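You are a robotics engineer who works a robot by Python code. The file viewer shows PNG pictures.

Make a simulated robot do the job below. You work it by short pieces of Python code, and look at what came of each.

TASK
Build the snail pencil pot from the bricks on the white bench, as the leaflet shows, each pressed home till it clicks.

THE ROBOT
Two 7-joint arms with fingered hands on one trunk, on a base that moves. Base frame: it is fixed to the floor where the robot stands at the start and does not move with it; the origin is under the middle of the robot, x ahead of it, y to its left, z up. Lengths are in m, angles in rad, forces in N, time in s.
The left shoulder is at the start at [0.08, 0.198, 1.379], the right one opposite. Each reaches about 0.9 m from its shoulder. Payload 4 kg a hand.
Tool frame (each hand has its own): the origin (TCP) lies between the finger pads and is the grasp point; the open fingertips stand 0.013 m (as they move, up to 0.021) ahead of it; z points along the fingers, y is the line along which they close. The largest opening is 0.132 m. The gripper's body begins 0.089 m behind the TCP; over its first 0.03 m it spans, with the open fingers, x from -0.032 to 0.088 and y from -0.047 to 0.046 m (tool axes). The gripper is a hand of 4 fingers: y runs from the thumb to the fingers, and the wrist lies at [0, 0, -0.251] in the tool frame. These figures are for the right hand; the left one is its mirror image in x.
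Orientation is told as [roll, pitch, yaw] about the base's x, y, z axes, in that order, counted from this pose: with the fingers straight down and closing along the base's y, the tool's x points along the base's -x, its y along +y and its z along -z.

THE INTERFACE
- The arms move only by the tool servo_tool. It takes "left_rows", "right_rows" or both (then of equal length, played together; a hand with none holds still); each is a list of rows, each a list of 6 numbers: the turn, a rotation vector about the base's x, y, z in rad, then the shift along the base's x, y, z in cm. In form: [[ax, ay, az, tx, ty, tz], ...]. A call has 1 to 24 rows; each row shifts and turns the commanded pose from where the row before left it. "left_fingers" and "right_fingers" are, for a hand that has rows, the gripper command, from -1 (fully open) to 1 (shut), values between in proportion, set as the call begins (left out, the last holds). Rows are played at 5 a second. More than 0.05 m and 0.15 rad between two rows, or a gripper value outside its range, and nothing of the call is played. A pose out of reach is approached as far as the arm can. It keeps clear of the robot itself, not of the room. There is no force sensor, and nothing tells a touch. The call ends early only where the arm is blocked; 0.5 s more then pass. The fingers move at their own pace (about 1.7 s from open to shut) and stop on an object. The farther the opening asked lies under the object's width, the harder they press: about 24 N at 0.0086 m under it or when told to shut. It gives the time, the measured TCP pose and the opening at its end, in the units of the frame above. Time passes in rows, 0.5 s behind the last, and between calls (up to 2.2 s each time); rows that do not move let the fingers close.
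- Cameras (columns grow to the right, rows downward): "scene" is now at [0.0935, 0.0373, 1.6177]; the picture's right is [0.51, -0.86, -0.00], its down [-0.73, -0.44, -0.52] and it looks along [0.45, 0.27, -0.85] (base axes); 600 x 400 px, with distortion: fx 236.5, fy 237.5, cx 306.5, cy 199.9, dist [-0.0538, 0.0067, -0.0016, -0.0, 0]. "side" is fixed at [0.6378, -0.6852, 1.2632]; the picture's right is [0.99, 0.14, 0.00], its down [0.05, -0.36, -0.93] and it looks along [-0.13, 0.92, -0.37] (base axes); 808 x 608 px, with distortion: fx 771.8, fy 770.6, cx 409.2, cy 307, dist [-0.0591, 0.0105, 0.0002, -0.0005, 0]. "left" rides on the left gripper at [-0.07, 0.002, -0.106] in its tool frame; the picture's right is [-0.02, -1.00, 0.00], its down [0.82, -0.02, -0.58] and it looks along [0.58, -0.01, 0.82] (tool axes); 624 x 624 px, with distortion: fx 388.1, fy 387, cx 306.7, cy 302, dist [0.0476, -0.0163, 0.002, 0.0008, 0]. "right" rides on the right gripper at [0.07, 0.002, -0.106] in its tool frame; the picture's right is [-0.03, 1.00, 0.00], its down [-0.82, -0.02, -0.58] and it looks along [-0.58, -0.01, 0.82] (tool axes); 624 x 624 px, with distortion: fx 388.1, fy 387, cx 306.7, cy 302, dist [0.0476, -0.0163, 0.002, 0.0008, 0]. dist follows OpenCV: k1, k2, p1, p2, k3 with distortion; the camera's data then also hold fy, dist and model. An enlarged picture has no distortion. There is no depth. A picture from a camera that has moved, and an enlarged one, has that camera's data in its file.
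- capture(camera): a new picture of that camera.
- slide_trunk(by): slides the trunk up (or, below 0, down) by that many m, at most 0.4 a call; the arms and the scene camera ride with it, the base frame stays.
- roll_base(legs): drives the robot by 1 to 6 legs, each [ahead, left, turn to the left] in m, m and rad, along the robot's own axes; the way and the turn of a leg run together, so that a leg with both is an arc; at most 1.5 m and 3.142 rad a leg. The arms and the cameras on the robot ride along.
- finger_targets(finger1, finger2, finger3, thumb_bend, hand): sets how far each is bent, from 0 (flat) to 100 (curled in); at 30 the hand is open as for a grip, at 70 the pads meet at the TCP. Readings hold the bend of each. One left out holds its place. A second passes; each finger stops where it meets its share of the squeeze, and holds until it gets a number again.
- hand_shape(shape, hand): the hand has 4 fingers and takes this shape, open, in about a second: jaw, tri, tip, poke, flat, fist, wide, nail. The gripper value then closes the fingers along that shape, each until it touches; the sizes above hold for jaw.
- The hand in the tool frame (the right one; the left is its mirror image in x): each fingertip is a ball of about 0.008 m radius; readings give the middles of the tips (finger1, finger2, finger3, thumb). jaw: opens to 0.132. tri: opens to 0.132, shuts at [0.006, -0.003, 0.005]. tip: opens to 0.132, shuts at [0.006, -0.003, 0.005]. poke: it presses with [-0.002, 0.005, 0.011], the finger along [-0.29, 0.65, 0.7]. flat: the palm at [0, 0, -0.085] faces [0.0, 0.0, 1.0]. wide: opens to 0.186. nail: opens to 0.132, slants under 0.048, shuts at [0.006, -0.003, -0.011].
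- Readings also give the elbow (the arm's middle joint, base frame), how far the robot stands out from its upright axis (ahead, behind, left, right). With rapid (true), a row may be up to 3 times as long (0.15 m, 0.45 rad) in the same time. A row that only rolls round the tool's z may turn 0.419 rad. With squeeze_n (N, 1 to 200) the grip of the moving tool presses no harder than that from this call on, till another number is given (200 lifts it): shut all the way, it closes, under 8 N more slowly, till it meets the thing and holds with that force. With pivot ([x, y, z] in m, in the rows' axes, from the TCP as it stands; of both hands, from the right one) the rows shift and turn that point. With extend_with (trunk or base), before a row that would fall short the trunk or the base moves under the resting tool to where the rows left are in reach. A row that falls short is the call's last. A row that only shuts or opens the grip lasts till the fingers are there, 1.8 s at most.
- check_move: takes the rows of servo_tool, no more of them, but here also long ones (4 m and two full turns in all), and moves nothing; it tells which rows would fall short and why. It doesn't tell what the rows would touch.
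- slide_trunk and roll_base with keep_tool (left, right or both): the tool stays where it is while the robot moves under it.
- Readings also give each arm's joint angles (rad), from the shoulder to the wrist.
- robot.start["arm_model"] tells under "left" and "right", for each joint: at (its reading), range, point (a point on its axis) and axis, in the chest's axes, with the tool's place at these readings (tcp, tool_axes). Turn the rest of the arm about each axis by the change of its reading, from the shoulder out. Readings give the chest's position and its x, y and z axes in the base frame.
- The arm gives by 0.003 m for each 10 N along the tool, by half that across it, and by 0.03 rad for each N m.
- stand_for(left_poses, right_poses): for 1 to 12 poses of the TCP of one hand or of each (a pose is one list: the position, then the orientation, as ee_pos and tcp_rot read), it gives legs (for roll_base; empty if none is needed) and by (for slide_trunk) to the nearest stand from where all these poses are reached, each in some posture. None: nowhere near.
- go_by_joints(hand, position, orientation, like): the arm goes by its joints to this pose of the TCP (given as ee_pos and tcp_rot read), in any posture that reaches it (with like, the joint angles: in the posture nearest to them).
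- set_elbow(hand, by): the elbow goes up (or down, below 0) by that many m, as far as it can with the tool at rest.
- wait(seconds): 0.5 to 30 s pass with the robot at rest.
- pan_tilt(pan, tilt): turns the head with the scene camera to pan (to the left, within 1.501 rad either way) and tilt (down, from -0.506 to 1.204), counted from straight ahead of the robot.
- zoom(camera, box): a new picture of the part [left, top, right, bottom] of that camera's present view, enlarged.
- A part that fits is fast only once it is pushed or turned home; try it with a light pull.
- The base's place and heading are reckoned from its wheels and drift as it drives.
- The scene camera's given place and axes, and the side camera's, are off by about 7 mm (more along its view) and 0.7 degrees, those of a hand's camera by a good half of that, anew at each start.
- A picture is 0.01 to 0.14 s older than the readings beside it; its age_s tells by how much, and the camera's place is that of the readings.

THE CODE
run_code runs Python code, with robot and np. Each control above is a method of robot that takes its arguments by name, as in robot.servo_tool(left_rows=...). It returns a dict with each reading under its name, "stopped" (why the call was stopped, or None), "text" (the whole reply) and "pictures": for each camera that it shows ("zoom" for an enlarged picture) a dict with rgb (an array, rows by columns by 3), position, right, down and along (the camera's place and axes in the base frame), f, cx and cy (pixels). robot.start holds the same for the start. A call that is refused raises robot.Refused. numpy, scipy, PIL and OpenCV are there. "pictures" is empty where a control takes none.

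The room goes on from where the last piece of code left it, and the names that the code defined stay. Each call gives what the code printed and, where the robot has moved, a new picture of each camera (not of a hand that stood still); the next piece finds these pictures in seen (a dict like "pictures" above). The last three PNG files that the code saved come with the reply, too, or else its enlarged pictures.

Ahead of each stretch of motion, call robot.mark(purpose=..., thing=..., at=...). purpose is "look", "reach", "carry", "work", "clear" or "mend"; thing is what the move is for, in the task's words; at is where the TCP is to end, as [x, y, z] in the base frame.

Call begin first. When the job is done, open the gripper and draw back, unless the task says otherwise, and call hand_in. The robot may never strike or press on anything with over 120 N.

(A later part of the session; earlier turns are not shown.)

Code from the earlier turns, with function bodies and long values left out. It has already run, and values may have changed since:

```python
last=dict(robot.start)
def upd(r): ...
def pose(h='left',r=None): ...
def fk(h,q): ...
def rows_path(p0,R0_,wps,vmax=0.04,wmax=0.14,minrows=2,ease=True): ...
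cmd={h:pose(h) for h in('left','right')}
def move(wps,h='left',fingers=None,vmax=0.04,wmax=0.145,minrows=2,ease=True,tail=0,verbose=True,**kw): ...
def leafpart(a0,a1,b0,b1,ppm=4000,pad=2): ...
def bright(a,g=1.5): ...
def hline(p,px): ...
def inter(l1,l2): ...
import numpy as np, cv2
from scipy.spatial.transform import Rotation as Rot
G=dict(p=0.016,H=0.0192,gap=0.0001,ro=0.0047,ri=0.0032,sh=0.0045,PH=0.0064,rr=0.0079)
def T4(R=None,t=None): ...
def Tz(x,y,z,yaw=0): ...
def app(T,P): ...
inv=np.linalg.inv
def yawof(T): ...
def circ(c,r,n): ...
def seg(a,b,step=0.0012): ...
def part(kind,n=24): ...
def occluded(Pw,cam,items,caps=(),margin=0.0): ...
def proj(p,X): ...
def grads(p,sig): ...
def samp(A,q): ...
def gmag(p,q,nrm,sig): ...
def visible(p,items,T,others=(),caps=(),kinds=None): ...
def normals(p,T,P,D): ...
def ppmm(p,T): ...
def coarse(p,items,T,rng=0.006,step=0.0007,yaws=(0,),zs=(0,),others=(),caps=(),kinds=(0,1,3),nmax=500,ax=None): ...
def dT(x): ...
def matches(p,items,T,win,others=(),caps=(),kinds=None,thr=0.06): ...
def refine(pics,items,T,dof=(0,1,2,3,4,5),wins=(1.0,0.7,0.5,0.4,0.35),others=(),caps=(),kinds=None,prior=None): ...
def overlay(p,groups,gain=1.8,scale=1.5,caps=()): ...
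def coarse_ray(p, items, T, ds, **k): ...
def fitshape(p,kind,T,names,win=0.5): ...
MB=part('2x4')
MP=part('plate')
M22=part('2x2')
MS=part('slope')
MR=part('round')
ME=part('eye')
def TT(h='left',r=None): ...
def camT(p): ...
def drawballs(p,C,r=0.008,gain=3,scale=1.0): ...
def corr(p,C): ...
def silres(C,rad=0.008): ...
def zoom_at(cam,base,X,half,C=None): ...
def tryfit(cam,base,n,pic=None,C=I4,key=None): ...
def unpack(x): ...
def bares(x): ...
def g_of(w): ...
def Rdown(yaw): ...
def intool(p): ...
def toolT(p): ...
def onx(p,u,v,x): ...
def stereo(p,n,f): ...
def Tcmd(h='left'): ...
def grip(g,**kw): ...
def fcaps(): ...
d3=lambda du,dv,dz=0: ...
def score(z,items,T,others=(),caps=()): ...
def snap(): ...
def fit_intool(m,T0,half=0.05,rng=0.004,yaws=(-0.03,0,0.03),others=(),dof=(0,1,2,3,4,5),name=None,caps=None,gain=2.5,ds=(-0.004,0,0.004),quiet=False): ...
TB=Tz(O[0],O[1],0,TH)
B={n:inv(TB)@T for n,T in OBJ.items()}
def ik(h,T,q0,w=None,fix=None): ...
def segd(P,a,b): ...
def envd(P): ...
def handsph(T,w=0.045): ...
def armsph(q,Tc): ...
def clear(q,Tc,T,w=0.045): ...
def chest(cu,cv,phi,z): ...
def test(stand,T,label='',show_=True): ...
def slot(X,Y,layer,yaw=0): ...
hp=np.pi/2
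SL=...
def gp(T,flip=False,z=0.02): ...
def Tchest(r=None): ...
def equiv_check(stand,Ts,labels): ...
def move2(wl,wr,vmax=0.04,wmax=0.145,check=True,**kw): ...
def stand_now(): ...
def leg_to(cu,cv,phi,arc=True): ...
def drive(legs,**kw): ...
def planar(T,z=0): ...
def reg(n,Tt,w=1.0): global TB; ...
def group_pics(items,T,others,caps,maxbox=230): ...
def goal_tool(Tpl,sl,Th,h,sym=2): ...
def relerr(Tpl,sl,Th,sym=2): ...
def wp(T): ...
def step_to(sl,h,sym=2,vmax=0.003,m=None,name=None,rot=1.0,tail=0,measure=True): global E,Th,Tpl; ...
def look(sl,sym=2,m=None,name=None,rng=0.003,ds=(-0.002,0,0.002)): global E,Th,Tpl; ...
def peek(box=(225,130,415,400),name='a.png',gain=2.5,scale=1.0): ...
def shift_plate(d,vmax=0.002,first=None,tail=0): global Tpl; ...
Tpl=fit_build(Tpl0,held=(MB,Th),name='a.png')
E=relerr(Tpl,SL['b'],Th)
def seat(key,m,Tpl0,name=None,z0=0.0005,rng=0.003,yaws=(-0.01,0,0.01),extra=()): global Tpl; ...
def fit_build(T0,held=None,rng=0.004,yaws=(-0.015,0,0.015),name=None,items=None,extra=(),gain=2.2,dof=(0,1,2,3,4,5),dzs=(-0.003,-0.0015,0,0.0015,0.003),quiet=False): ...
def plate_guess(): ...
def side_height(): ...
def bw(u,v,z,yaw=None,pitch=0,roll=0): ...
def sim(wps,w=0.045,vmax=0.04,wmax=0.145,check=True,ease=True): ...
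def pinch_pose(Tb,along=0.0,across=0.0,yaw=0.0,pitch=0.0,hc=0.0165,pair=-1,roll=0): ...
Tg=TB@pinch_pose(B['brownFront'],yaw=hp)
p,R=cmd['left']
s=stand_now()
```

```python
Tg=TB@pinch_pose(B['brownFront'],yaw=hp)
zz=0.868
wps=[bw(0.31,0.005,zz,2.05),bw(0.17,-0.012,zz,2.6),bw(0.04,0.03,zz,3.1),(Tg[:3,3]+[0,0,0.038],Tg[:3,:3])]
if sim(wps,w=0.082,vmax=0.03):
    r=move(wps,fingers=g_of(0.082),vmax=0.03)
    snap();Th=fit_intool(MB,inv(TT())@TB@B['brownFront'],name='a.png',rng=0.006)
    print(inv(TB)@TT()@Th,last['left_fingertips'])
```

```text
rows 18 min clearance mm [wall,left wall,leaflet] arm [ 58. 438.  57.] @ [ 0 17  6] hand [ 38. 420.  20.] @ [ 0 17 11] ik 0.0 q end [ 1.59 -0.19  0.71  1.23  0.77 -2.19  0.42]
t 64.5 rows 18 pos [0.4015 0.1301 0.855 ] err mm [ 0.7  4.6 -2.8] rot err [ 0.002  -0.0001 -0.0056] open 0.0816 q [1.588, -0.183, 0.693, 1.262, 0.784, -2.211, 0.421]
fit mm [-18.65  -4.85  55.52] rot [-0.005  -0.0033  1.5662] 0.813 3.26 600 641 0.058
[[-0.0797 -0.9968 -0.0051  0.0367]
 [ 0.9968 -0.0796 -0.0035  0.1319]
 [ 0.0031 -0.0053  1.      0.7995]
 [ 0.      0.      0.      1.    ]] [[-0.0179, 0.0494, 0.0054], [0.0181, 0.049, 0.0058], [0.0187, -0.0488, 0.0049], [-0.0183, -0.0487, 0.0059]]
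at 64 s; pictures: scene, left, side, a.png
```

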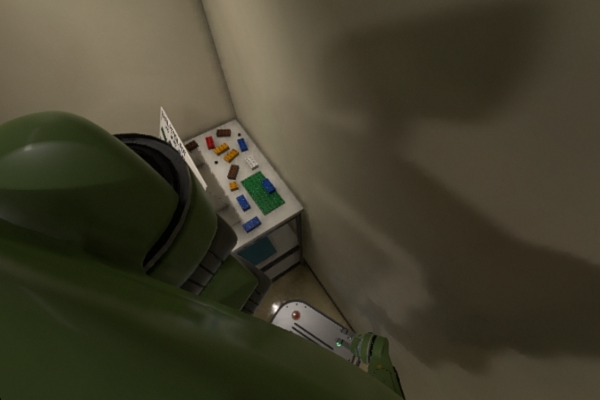

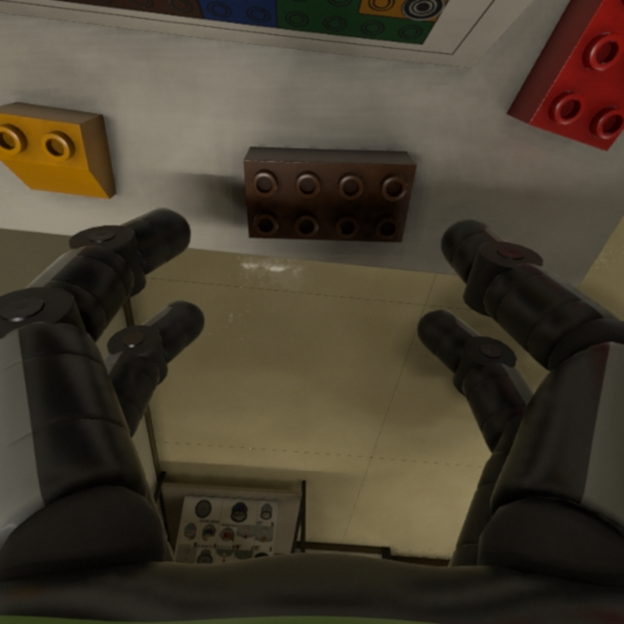

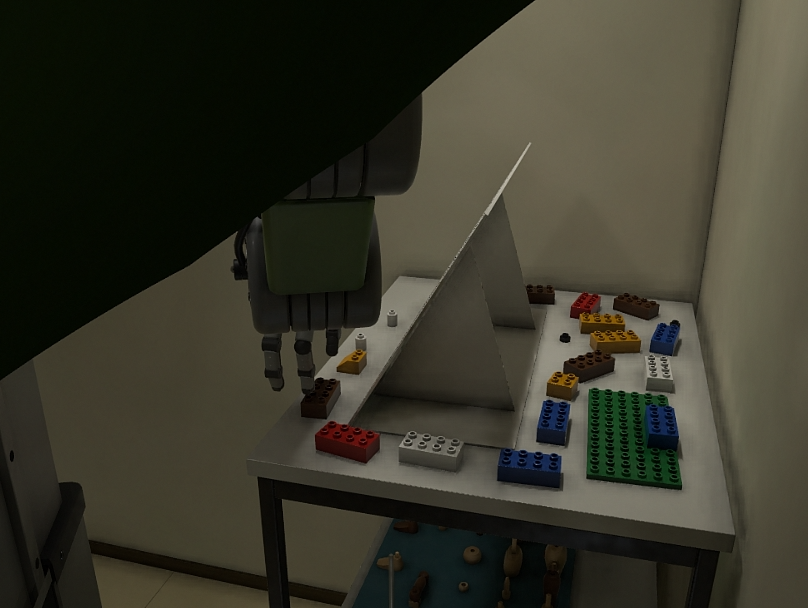

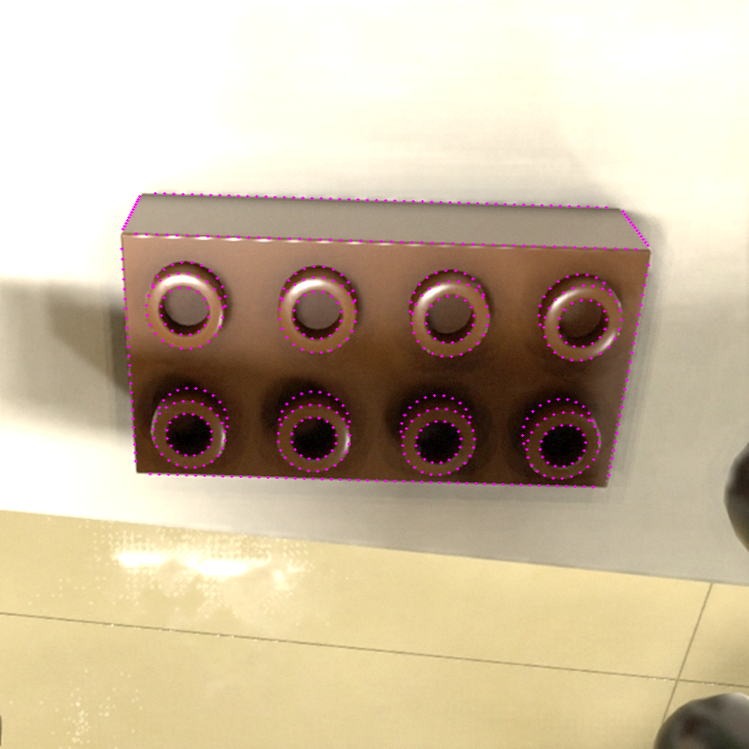

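```python
def resync():
    cmd['left']=((TT()[:3,3]+toolT(seen['left'])[:3,3])/2,cmd['left'][1])
def level(Tt):
    """pose of a part lying on the bench, seen in the tool frame, as a level pose in the commanded frame"""
    T=Tcmd()@Tt;return Tz(T[0,3],T[1,3],T[2,3],yawof(T))
resync()
z=intool(zoom_at('left',intool(seen['left']),app(Th,[0,0,0.019]),0.04))
Tf=fitshape(z,'2x4',Th,['H','gap','ro','ri','sh'],win=0.4);print((Tf[:3,3]-Th[:3,3])*1000)
Tg=pinch_pose(level(Th),yaw=hp,hc=0.0165)
p,R=cmd['left']
r=move([(np.r_[Tg[:2,3],p[2]-0.008],Tg[:3,:3]),wp(Tg)],vmax=0.006)
grip(g_of(0.0635-0.012))
snap();Th=fit_intool(MB,inv(Tg)@level(inv(Tcmd())@T4(R,p)@Th),name='a.png')
z=intool(zoom_at('left',intool(seen['left']),app(Th,[0,0,0.019]),0.04))
Tf=fitshape(z,'2x4',Th,['H','gap','ro','ri','sh'],win=0.4);print((Tf[:3,3]-Th[:3,3])*1000)
```

```text
{'H': np.float64(19.03), 'gap': np.float64(0.25), 'ro': np.float64(4.6), 'ri': np.float64(2.95), 'sh': np.float64(4.43)} 0.04245750903033363
[-0.0121 -0.0309 -0.043 ]
t 66.4 rows 7 pos [0.4011 0.1209 0.82  ] err mm [-0.1 -4.  -0.9] rot err [ 0.      0.     -0.0012] open 0.0816 q [1.595, -0.171, 0.613, 1.244, 0.703, -2.077, 0.342]
grip 67.9 0.0471 [[-0.0183, 0.0376, 0.0047], [0.0185, 0.0151, 0.0026], [0.0187, -0.0136, 0.0022], [-0.018, -0.0358, 0.0049]] [52.0, 67.0, 68.0, 53.0] None
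fit mm [-18.41   0.72  19.82] rot [-0.0032 -0.006   1.5735] 0.741 2.63 569 624 0.059
{'H': np.float64(19.53), 'gap': np.float64(0.31), 'ro': np.float64(4.63), 'ri': np.float64(2.95), 'sh': np.float64(4.18)} 0.04998800258981881
[-0.0711  0.0018  0.3013]
at 68 s; pictures: scene, left, side, a.png
```

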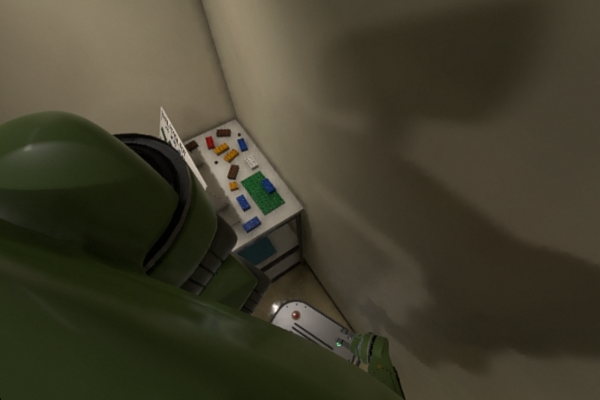

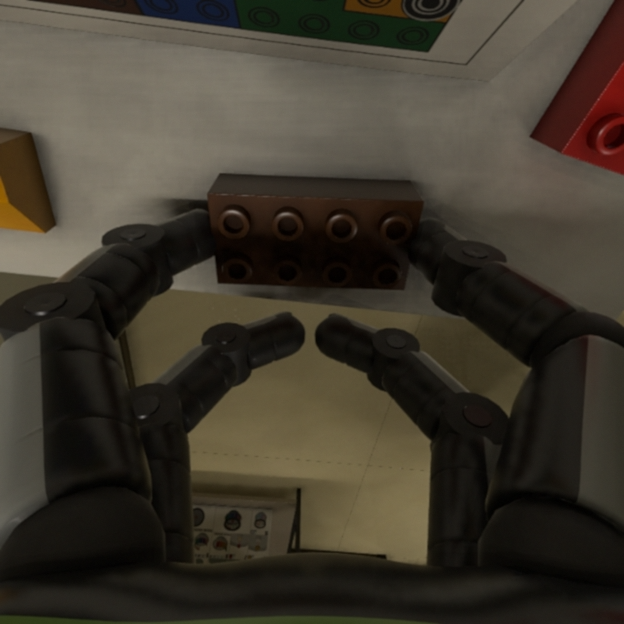

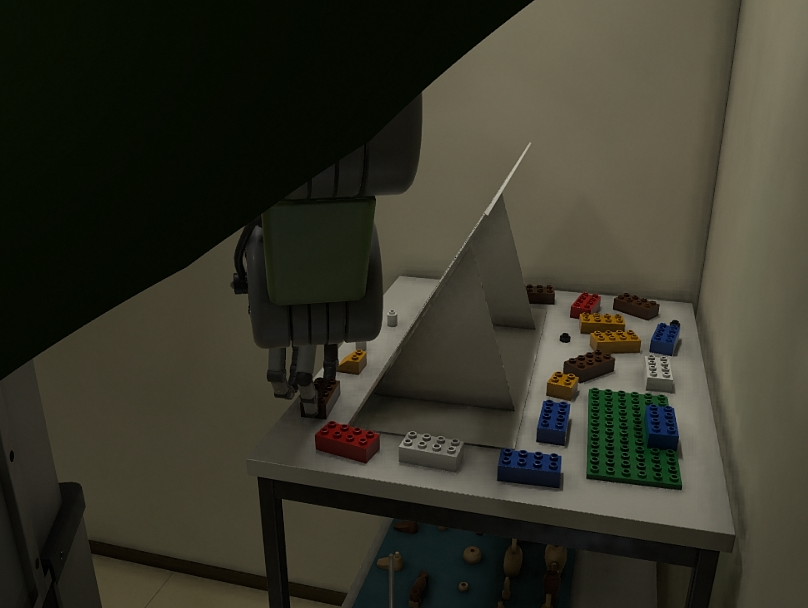

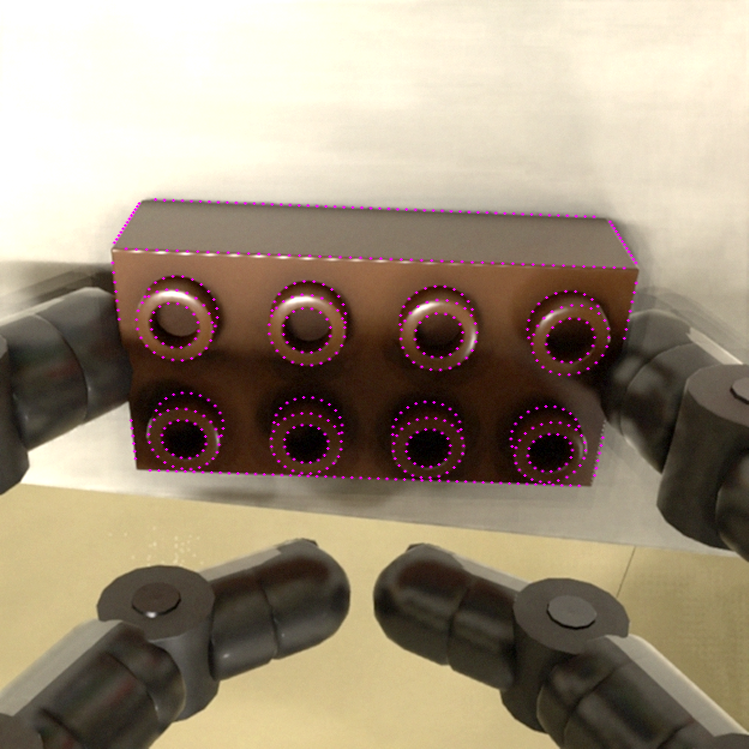

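```python
G.update(H=0.0192,gap=0.00028,ri=0.00295,sh=0.00435)
MB.update(part('2x4'));MP.update(part('plate'));M22.update(part('2x2'));MS.update(part('slope'));MR.update(part('round'));ME.update(part('eye'))
_rp=rows_path
def rows_path(p0,R0_,wps,vmax=0.04,wmax=0.14,minrows=2,ease=True):
    P=[np.array(p0,float)];Rs=[R0_];RV=[]
    for p,R in wps:
        if R is None: rv=np.zeros(3)
        elif np.shape(R)==(3,): rv=np.array(R,float)
        else: rv=Rot.from_matrix(R@Rs[-1].T).as_rotvec()
        RV.append(rv);Rs.append(Rot.from_rotvec(rv).as_matrix()@Rs[-1]);P.append(np.array(p,float))
    L=np.array([max(np.linalg.norm(P[i+1]-P[i])/vmax,np.linalg.norm(RV[i])/wmax,1e-6) for i in range(len(RV))])
    S=np.concatenate([[0],np.cumsum(L)]);T=S[-1]
    if ease and T>2 and vmax>0.009:
        a=[0.25,0.6];b=[0.7,0.45,0.25,0.1];w=np.array(a+[1]*max(0,int(np.ceil(T-sum(a)-sum(b))))+b)
    elif ease and T>2:
        n=int(np.ceil(T+1.0));w=np.ones(n);w[0]=0.5;w[-1]=0.5
    else:
        n=max(minrows,int(np.ceil(T)));w=np.ones(n)
    s=np.cumsum(w)/w.sum()*T
    rows=[];pp=P[0];RR=Rs[0]
    for si in s:
        i=min(np.searchsorted(S,si-1e-9)-1,len(RV)-1);i=max(i,0);f=(si-S[i])/L[i]
        p=P[i]+f*(P[i+1]-P[i]);R=Rot.from_rotvec(RV[i]*f).as_matrix()@Rs[i]
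        rows.append([float(x) for x in np.r_[Rot.from_matrix(R@RR.T).as_rotvec(),(p-pp)*100]]);pp=p;RR=R
    return rows,P[-1],Rs[-1]
resync()
Th=fit_intool(MB,Th)
def place_pose(key,Th,h,yaw_hint,off=(0,0),sym=2):
    best=None
    for k in range(sym):
        T=TB@B['plate']@Tz(off[0],off[1],h)@SL[key]@Tz(0,0,0,2*np.pi*k/sym)@inv(Th)
        d=abs((yawof(inv(TB)@T)-yaw_hint+np.pi)%(2*np.pi)-np.pi)
        if best is None or d<best[0]:best=(d,T)
    return best[1]
Tg=place_pose('a',Th,0.028,1.6,off=(-0.002,0));print(inv(TB)@Tg)
p,R=cmd['left'];zz=0.875
wps=[(p+[0,0,0.035],None),bw(0.04,0.03,zz,3.1),bw(0.17,-0.012,zz,2.6),bw(0.32,0.01,zz,2.05),bw(0.39,0.12,zz,1.75),(Tg[:3,3]+d3(-0.003,-0.01,0.012),Tg[:3,:3]),wp(Tg)]
if sim(wps,w=0.064,vmax=0.035):
    robot.mark(purpose="carry",thing="brown brick",at=[float(x) for x in Tg[:3,3]-[0,0,0.028]])
    r=move(wps,vmax=0.035)
    Tpl=plate_guess();look(SL['a'],name='a.png',rng=0.005)
```

```text
fit mm [-18.37   0.72  20.03] rot [-0.0011 -0.003   1.5734] 0.779 2.24 573 626 0.057
[[-0.0428  0.9991  0.0011  0.4137]
 [ 0.9991  0.0428  0.0027  0.2225]
 [ 0.0026  0.0012 -1.      0.8535]
 [ 0.      0.      0.      1.    ]]
rows 23 min clearance mm [wall,left wall,leaflet] arm [ 41. 347.  48.] @ [22 22 22] hand [ 27. 352.  24.] @ [22 22  7] ik 0.0 q end [ 0.67  0.33  0.38  0.95  0.68 -2.04 -0.36]
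STOPPED stopped in row 13 (left hand): the arm was blocked (arm near the robot's body); the commanded pose is now the measured one
time: 70.8
left_ee_pos: [0.5901, -0.0359, 0.8779]
left_tcp_rot: [-0.009, 0.01, -0.888]
left_opening: 0.0516
left_shape: jaw
left_bend: [52.0, 60.0, 60.0, 53.0]
left_fingertips: [[-0.0183, 0.0376, 0.0047], [0.0178, 0.0258, 0.0039], [0.0182, -0.0241, 0.0035], [-0.0181, -0.0369, 0.0058]]
left_joint angles: [0.935, -0.803, 0.808, 1.808, 0.82, -2.288, 0.291]
left_elbow: [0.4909, -0.3221, 1.0906]
right_ee_pos: [0.6895, -0.5569, 0.5988]
right_tcp_rot: [-0.001, 0.0, 0.284]
right_opening: 0.1318
right_shape: jaw
right_bend: [30.0, 30.0, 30.0, 30.0]
right_fingertips: [[0.0177, 0.0743, 0.005], [-0.0185, 0.074, 0.0046], [-0.0178, -0.0736, 0.0052], [0.0183, -0.0742, 0.0053]]
right_joint angles: [-0.539, -0.611, 0.223, 1.288, 2.859, 1.052, 1.827]
right_elbow: [0.5421, -0.7157, 1.0662]
left joints allow a turn about the tool's z of: [3.491, -0.698]
trunk travel left (down, up): [-0.784, 0.056]
robot x, y, heading: [0.497, -0.4543, 0.278]
stands out: [0.283, 0.275, 0.427, 0.336]
chest position: [0.496, -0.4568, 1.3757]
chest axes: [[0.9598, 0.2808, 0.0004], [-0.2808, 0.9598, 0.0005], [-0.0003, -0.0006, 1.0]]
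head pan, tilt: [0.552, 1.051]
stopped in row 13 (left hand): the arm was blocked (arm near the robot's body); the commanded pose is now the measured one
fit mm [-18.28   0.95  20.56] rot [-0.0045  0.0057  1.5762] 0.81 1.75 553 625 0.053
Traceback (most recent call last):
  File "code55", line 42, in <module>
    Tpl=plate_guess();look(SL['a'],name='a.png',rng=0.005)
                      ~~~~^^^^^^^^^^^^^^^^^^^^^^^^^^^^^^^^
  File "code40", line 15, in look
    Tpl=fit_build(Tpl,held=(m,Th),name=name,rng=rng);E=relerr(Tpl,sl,Th,sym)
  File "code48", line 8, in fit_build
    T1,sc=coarse(base,items,T0@Tz(0,0,dz),rng=rng,step=0.0006,yaws=yaws,others=others,caps=caps,nmax=400)
          ~~~~~~^^^^^^^^^^^^^^^^^^^^^^^^^^^^^^^^^^^^^^^^^^^^^^^^^^^^^^^^^^^^^^^^^^^^^^^^^^^^^^^^^^^^^^^^^
cv2.error: OpenCV(4.12.0) /io/opencv/modules/imgproc/src/imgwarp.cpp:1703: error: (-215:Assertion failed) !_map1.empty() in function 'remap'
at 71 s; pictures: scene, left, side, 270_zoom.png, 274_zoom.png
```

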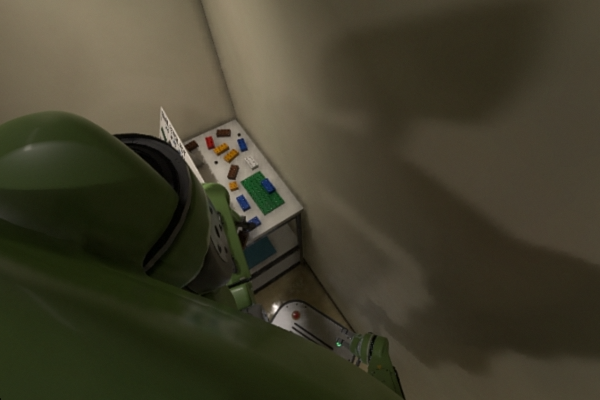

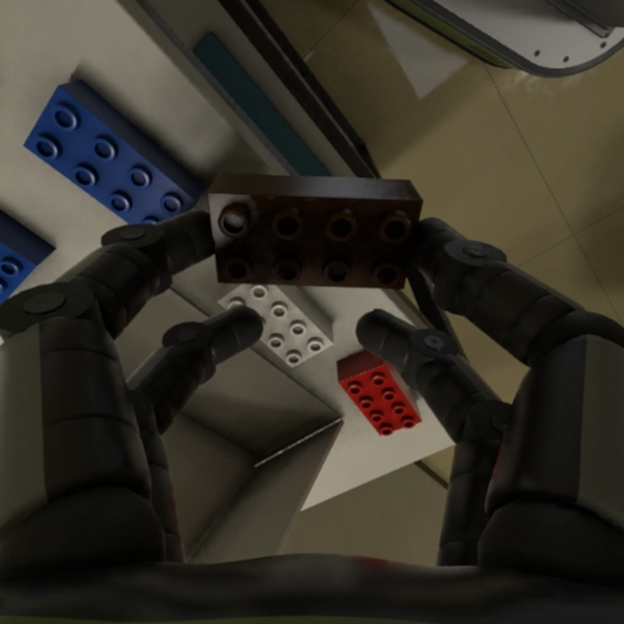

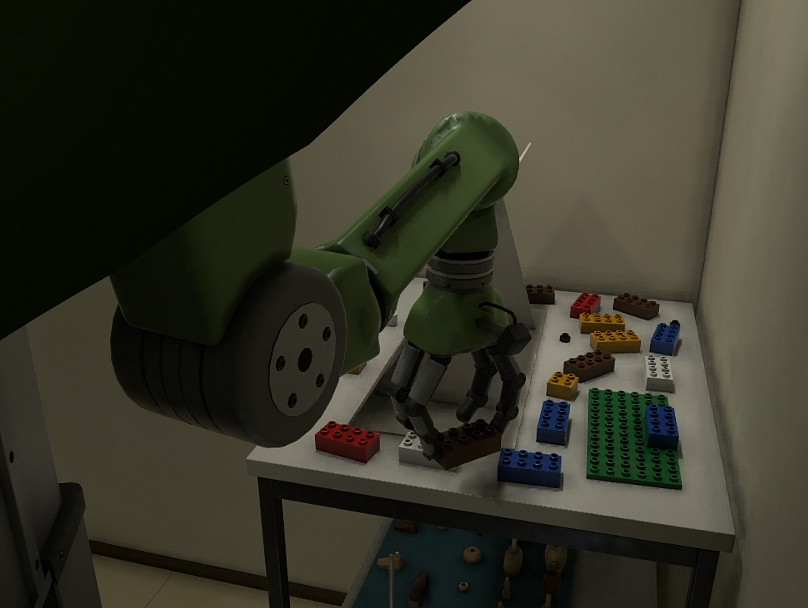

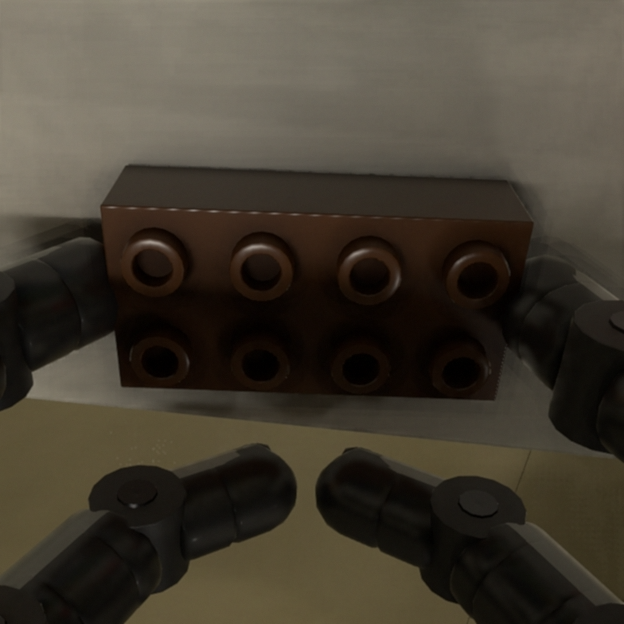

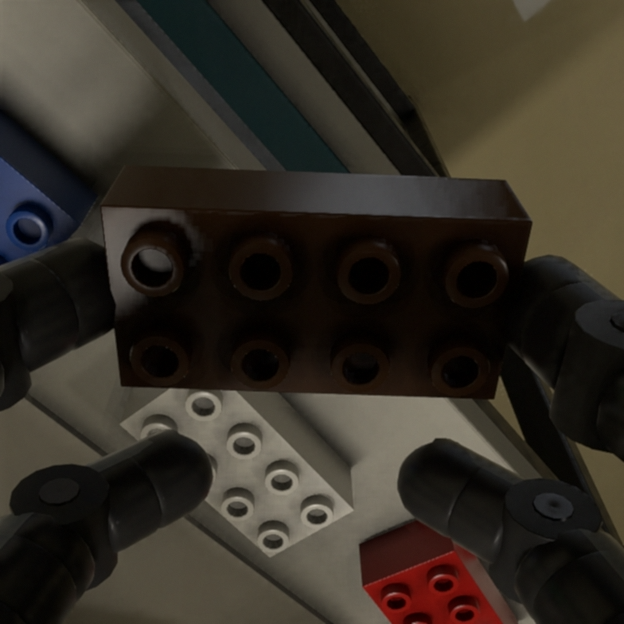

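```python
robot.mark(purpose="carry",thing="brown brick",at=[float(x) for x in Tg[:3,3]-[0,0,0.028]])
r=upd(robot.set_elbow(hand='left',by=-0.025));print(r['stopped'],r['left_joint angles'],r['left_elbow'],r['left_ee_pos'],r['left_tcp_rot'],r['time'])
cmd['left']=pose('left')
zz=0.872
wps=[bw(0.32,0.025,zz,2.05),bw(0.39,0.12,zz,1.75),(Tg[:3,3]+d3(-0.003,-0.01,0.012),Tg[:3,:3]),wp(Tg)]
if sim(wps,w=0.064,vmax=0.03):
    r=move(wps,vmax=0.03)
    if not r['stopped']:
        Tpl=plate_guess();look(SL['a'],name='a.png',rng=0.005)
```

```text
None [0.935, -0.761, 0.747, 1.857, 0.853, -2.339, 0.326] [0.4899, -0.318, 1.0838] [0.59, -0.0344, 0.8781] [-0.011, 0.009, -0.885] 71.9
rows 15 min clearance mm [wall,left wall,leaflet] arm [ 41. 347.  48.] @ [14 14 14] hand [ 27. 352.  49.] @ [14 14  1] ik 0.0 q end [ 0.67  0.34  0.35  0.98  0.7  -2.07 -0.35]
t 76.2 rows 15 pos [0.8065 0.1632 0.8537] err mm [ 0.9 -0.   0.2] rot err [-0.0002 -0.0058 -0.0049] open 0.0497 q [0.672, 0.309, 0.41, 0.969, 0.707, -2.075, -0.349]
fit mm [-18.19   1.05  20.8 ] rot [-0.005   0.0037  1.5745] 0.805 1.64 552 626 0.054
build fit: moved mm [-0.42  0.47  1.6 ] rot [ 0.0047 -0.0046 -0.0034] 3.04 4 1696 1730 0.083 
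held vs slot: mm [ 0.72  1.72 26.  ] rot [ 0.0068 -0.0079 -0.0027]
plate in bench [0.4017 0.154  0.7999] tips [[-0.0183, 0.0376, 0.0047], [0.0197, 0.0238, 0.0041], [0.0188, -0.0228, 0.004], [-0.0183, -0.0357, 0.0063]]
at 76 s; pictures: scene, left, side, a.png
```

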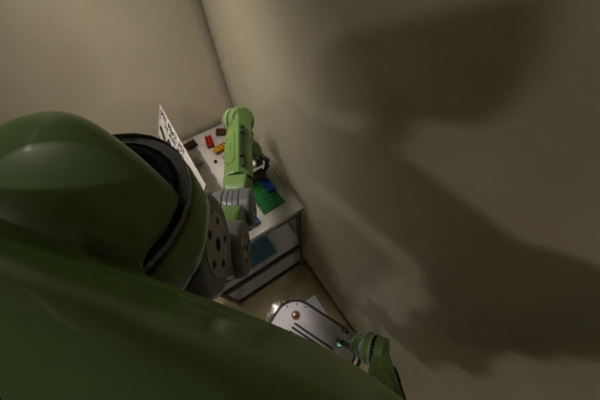

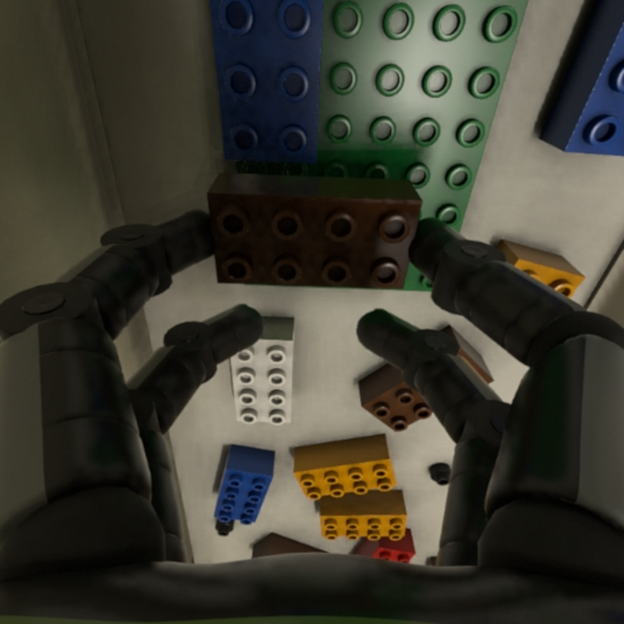

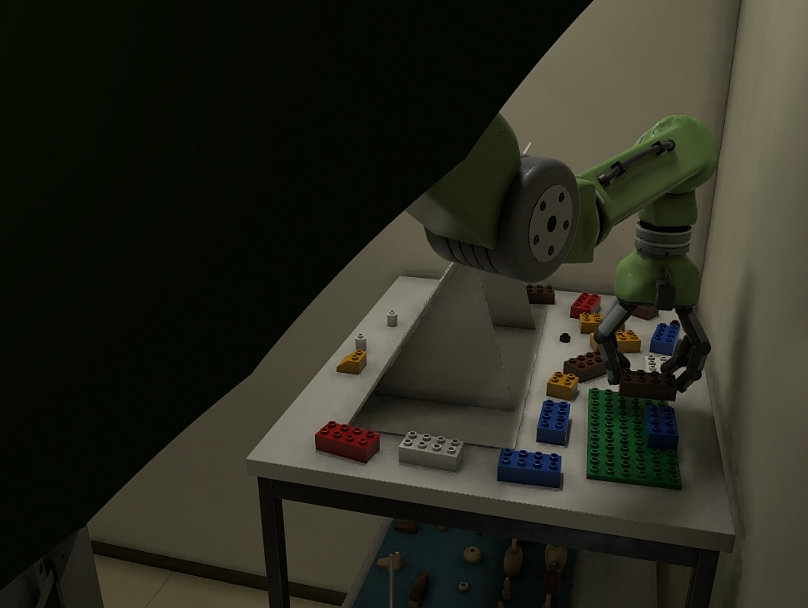

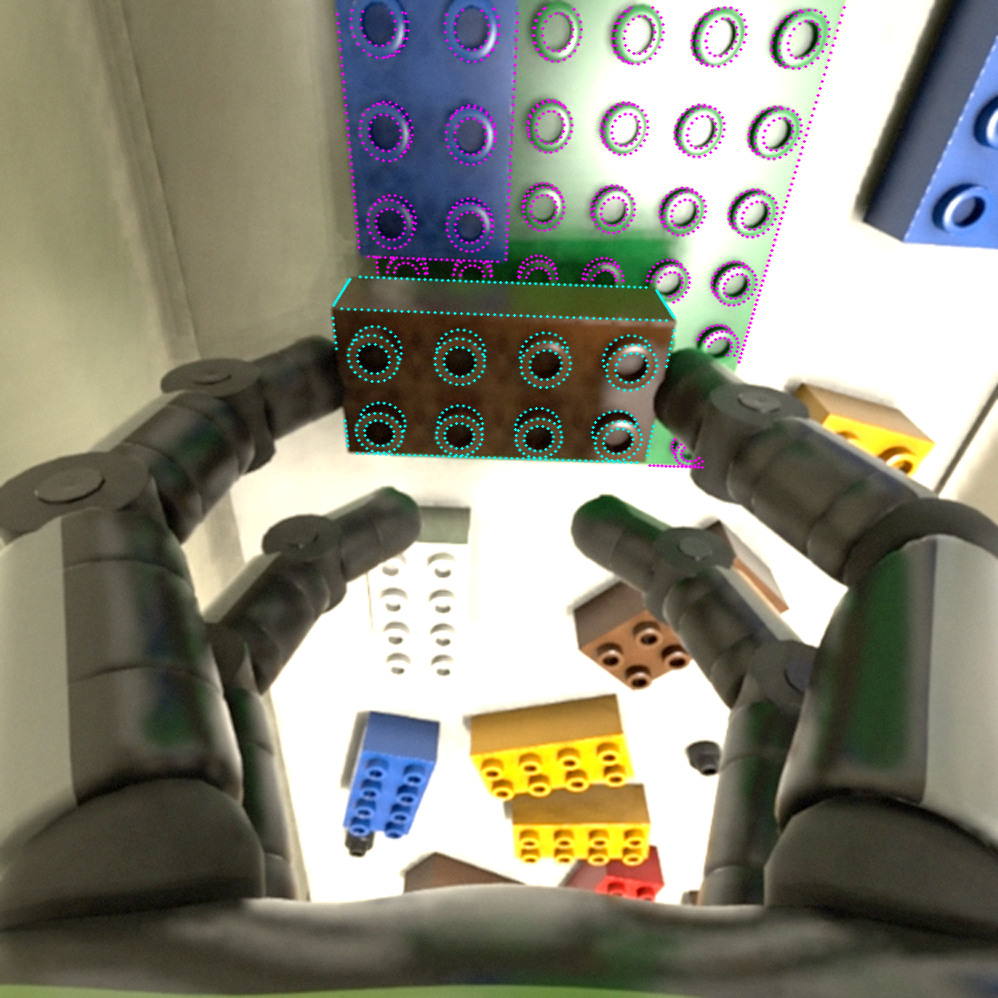

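```python
def relerr(Tpl,sl,Th,sym=2):
    best=None
    for k in range(sym):
        E=inv(Tpl)@Th@Tz(0,0,0,2*np.pi*k/sym);Rr=E[:3,:3]@sl[:3,:3].T;rv=Rot.from_matrix(Rr).as_rotvec()
        if best is None or np.linalg.norm(rv)<best[0]:best=(np.linalg.norm(rv),T4(Rr,E[:3,3]-sl[:3,3]),rv)
    print('held vs slot (plate axes): mm',np.round(best[1][:3,3]*1000,2),'rot',np.round(best[2],4));return best[1]
def step_to(key,h,off=(0,0),sym=2,vmax=0.004,m=None,name=None,rot=0.6,measure=True):
    global Tpl
    m=m or MB;sl=SL[key]
    D=goal_tool(Tpl,Tz(off[0],off[1],0)@sl,Th,h,sym)
    c=Th[:3,3];rv=Rot.from_matrix(D[:3,:3]).as_rotvec()*rot
    if len(m['studs'])==1:rv=rv*0
    Rr=Rot.from_rotvec(rv).as_matrix();D=T4(Rr,app(D,c)-Rr@c)
    T0=Tcmd();T1=T0@D;mid=T1[:3,3].copy();mid[2]=T0[2,3]+0.15*(T1[2,3]-T0[2,3])
    r=move([(mid,T1[:3,:3]),wp(T1)],vmax=vmax,wmax=0.01,ease=False,tail=1)
    Tpl=inv(D)@Tpl
    if measure:look(sl,sym,m,name)
robot.mark(purpose="carry",thing="brown brick",at=[float(x) for x in cmd['left'][0]-[0,0,0.026]])
step_to('a',0.0065,off=(-0.0009,0));peek()
```

```text
t 77.8 rows 6 pos [0.8054 0.1635 0.8342] err mm [0.5 1.  0.3] rot err [ 0.0034 -0.0109 -0.0065] open 0.0539 q [0.672, 0.328, 0.363, 0.942, 0.661, -1.993, -0.394]
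fit mm [-18.2    0.78  21.09] rot [ 0.003  -0.0028  1.5733] 0.763 1.64 565 631 0.065
build fit: moved mm [0.83 0.04 0.47] rot [-0.0051 -0.0035  0.0013] 1.91 4 1668 1727 0.061 
held vs slot (plate axes): mm [-1.66 -0.31  5.99] rot [-0.001   0.0071 -0.0011]
plate in bench [0.4013 0.1544 0.8001] tips [[-0.0184, 0.0387, 0.0048], [0.0183, 0.0299, 0.0052], [0.0186, -0.0292, 0.005], [-0.0182, -0.038, 0.0058]]
at 78 s; pictures: scene, left, side, a.png
```

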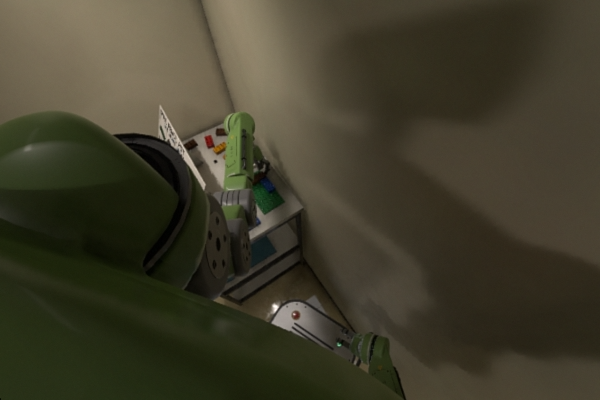

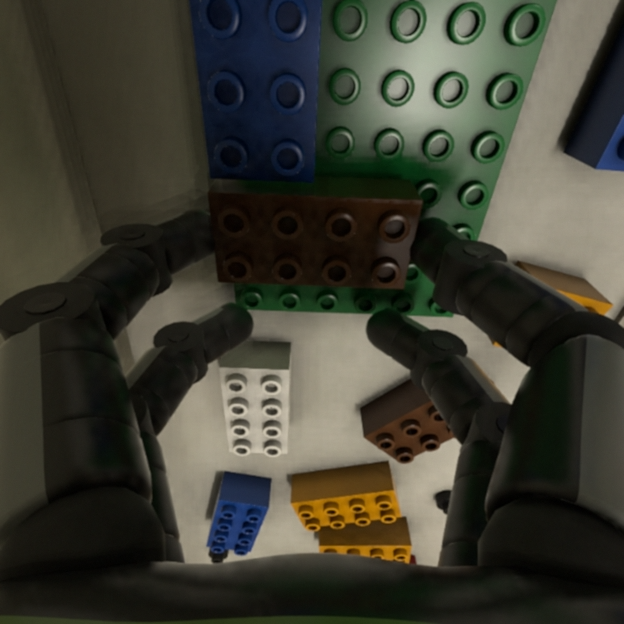

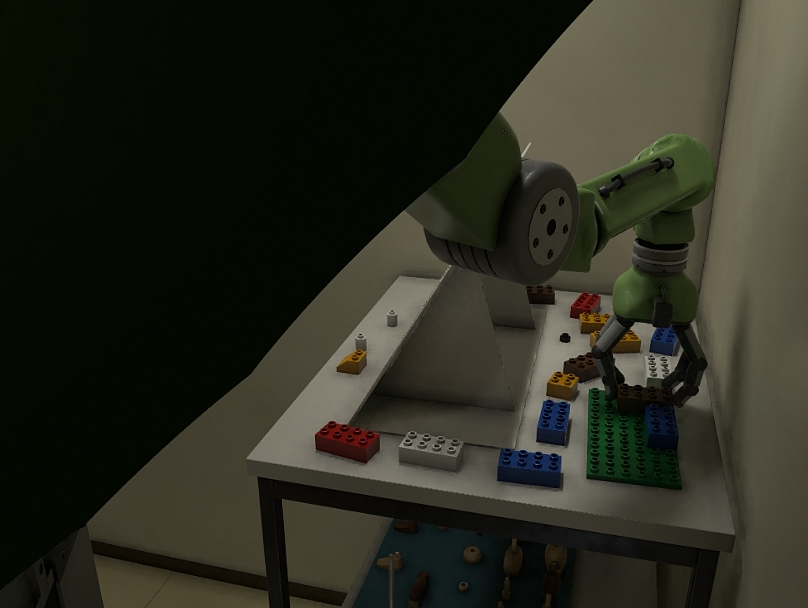

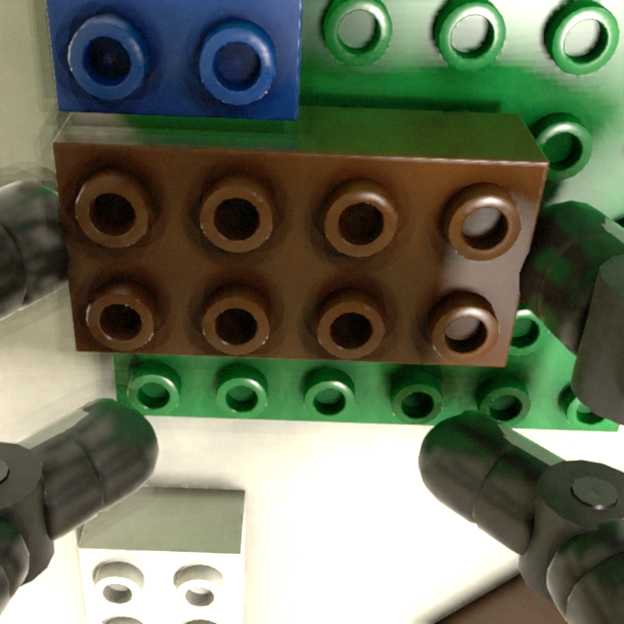

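```python
robot.mark(purpose="work",thing="brown brick",at=[float(x) for x in cmd['left'][0]-[0,0,0.006]])
grip(1.0);look(SL['a'])
e=E[:3,3]
Tk=Tpl.copy()
shift_plate([-e[0],-e[1],0.0025-e[2]],first=[-e[0],-e[1],-0.0003],vmax=0.0012,tail=1)
Tpl=plate_guess();look(SL['a']);peek()
```

```text
grip 78.8 0.0434 [[-0.0186, 0.0382, 0.0054], [0.0181, 0.0064, -0.0021], [0.0182, -0.0051, -0.0026], [-0.0179, -0.0352, 0.0044]] [52.0, 73.0, 73.0, 54.0] None
fit mm [-18.19   1.48  20.27] rot [0.0002 0.0044 1.5728] 0.706 1.48 555 626 0.063
build fit: moved mm [-0.   -0.05 -0.13] rot [-0.0004 -0.0001  0.0003] 1.94 4 1694 1748 0.062 
held vs slot (plate axes): mm [-1.65  0.44  6.95] rot [ 0.0058  0.01   -0.001 ]
plate in bench [0.4012 0.1544 0.8   ] tips [[-0.0186, 0.0382, 0.0054], [0.0181, 0.0064, -0.0021], [0.0182, -0.0051, -0.0026], [-0.0179, -0.0352, 0.0044]]
t 80.0 rows 6 pos [0.8047 0.1606 0.829 ] err mm [ 0.4 -0.3 -0.5] rot err [ 0.0034 -0.0109 -0.0065] open 0.0434 q [0.67, 0.326, 0.356, 0.941, 0.654, -1.979, -0.4]
fit mm [-18.33   1.47  20.15] rot [-0.0054 -0.003   1.5738] 0.697 1.65 547 626 0.067
build fit: moved mm [ 0.8  -0.13  0.17] rot [ 0.0041 -0.0043 -0.0057] 1.85 4 1688 1743 0.061 
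held vs slot (plate axes): mm [-0.18 -0.02  3.37] rot [0.0044 0.002  0.0003]
plate in bench [0.4012 0.1528 0.7985] tips [[-0.0186, 0.0382, 0.0054], [0.0181, 0.0064, -0.0021], [0.0182, -0.0051, -0.0026], [-0.0179, -0.0352, 0.0044]]
at 80 s; pictures: scene, left, side, a.png
```

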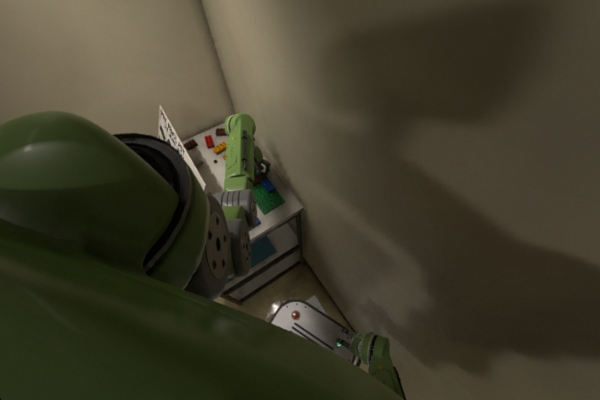

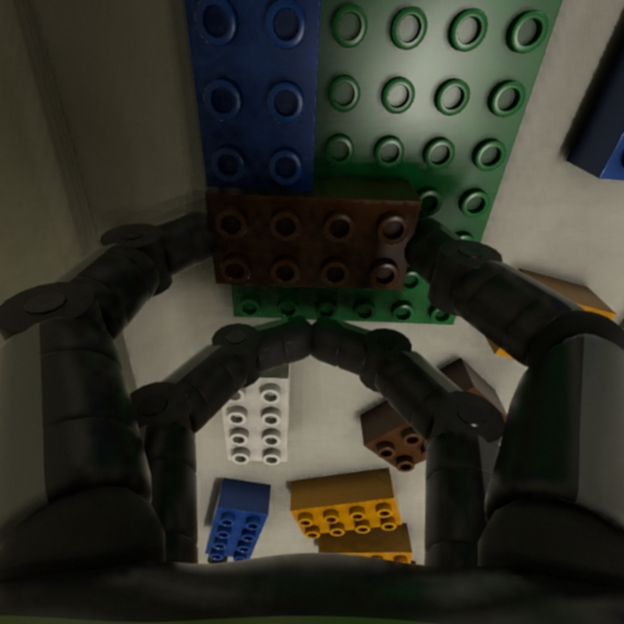

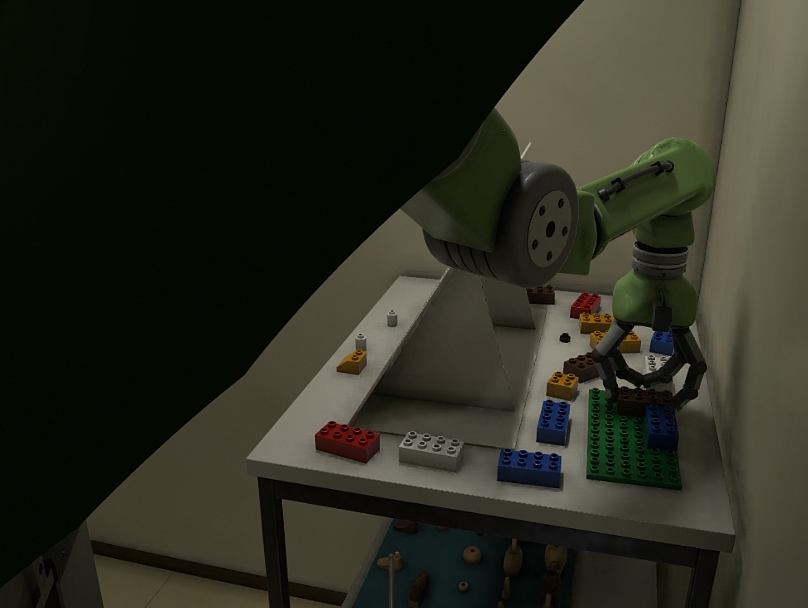

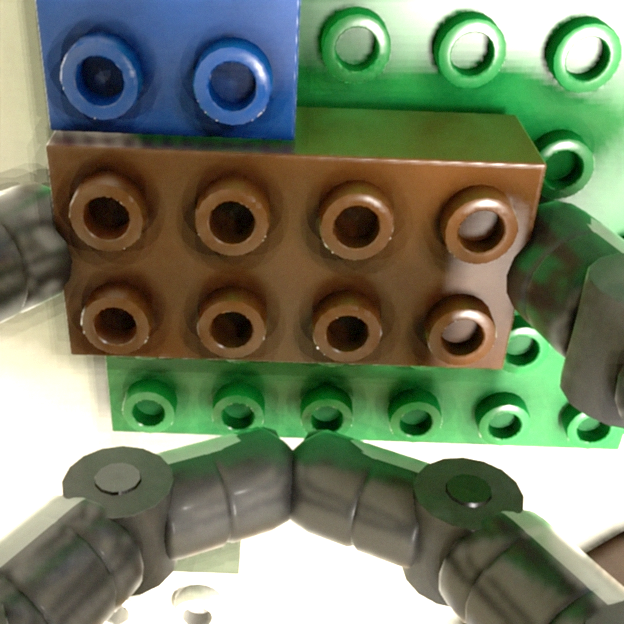

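```python
shift_plate([0,0,-0.011],vmax=0.002,tail=1)
Tpl=plate_guess();look(SL['a']);peek()
```

```text
t 81.8 rows 7 pos [0.805  0.1618 0.8279] err mm [0.7 0.9 9.4] rot err [-0.0001 -0.0055 -0.0015] open 0.0437 q [0.67, 0.347, 0.34, 0.915, 0.642, -1.96, -0.407]
fit mm [-18.72   1.67  19.  ] rot [-0.0274 -0.0237  1.5733] 0.704 1.46 551 630 0.068
build fit: moved mm [0.15 0.42 1.68] rot [-0.0045 -0.0082  0.0007] 1.76 4 1704 1759 0.062 
held vs slot (plate axes): mm [-0.16  0.03  2.31] rot [ 0.0089 -0.0254 -0.0008]
plate in bench [0.4017 0.1535 0.8   ] tips [[-0.0186, 0.0382, 0.0054], [0.0181, 0.0064, -0.0021], [0.0182, -0.0051, -0.0026], [-0.0179, -0.0352, 0.0044]]
at 82 s; pictures: scene, side, a.png
```

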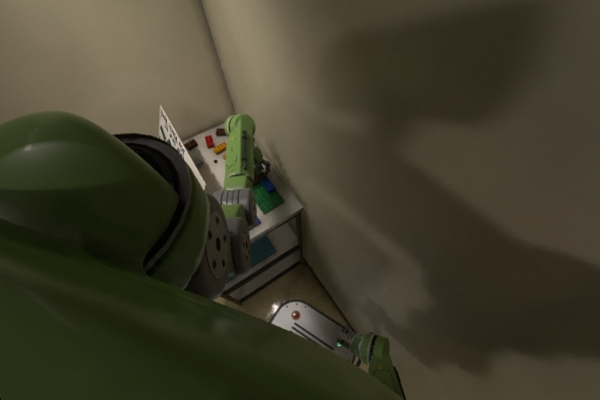

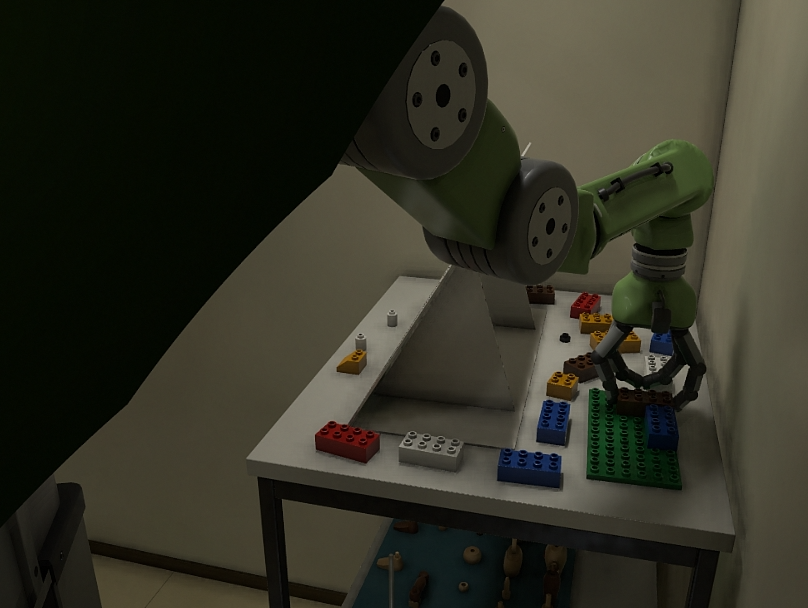

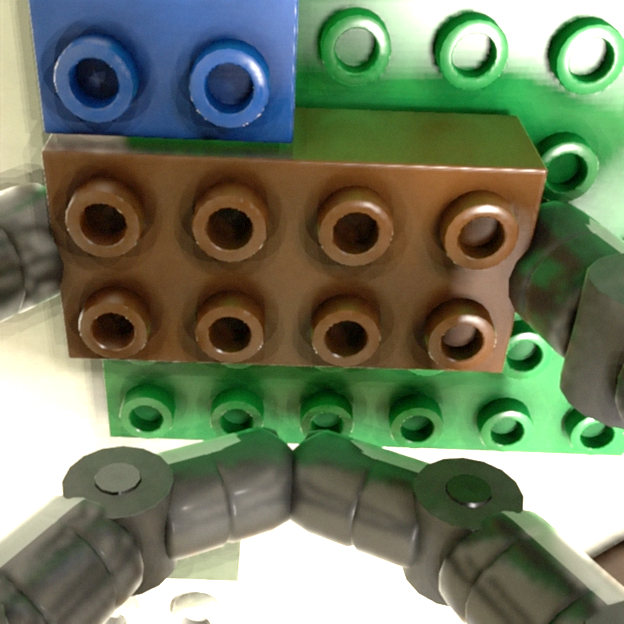

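```python
shift_plate([0,0,-0.006],vmax=0.002,tail=1)
Tpl=plate_guess();look(SL['a']);peek()
```

```text
t 82.8 rows 5 pos [0.8042 0.1615 0.8237] err mm [-0.1  0.6 11.2] rot err [-0.0022 -0.0064 -0.0045] open 0.0435 q [0.672, 0.361, 0.326, 0.901, 0.635, -1.943, -0.421]
fit mm [-18.47   1.67  18.48] rot [0.0036 0.0016 1.5735] 0.708 1.78 541 627 0.068
build fit: moved mm [ 0.25 -0.54  0.28] rot [ 0.0032 -0.0061 -0.0043] 1.9 4 1712 1754 0.062 
held vs slot (plate axes): mm [-0.21  0.   -0.16] rot [-0.0015  0.0064  0.0013]
plate in bench [0.4008 0.1533 0.7986] tips [[-0.0186, 0.0382, 0.0054], [0.0181, 0.0064, -0.0021], [0.0182, -0.0051, -0.0026], [-0.0177, -0.0336, 0.0047]]
at 83 s; pictures: scene, side, a.png
```

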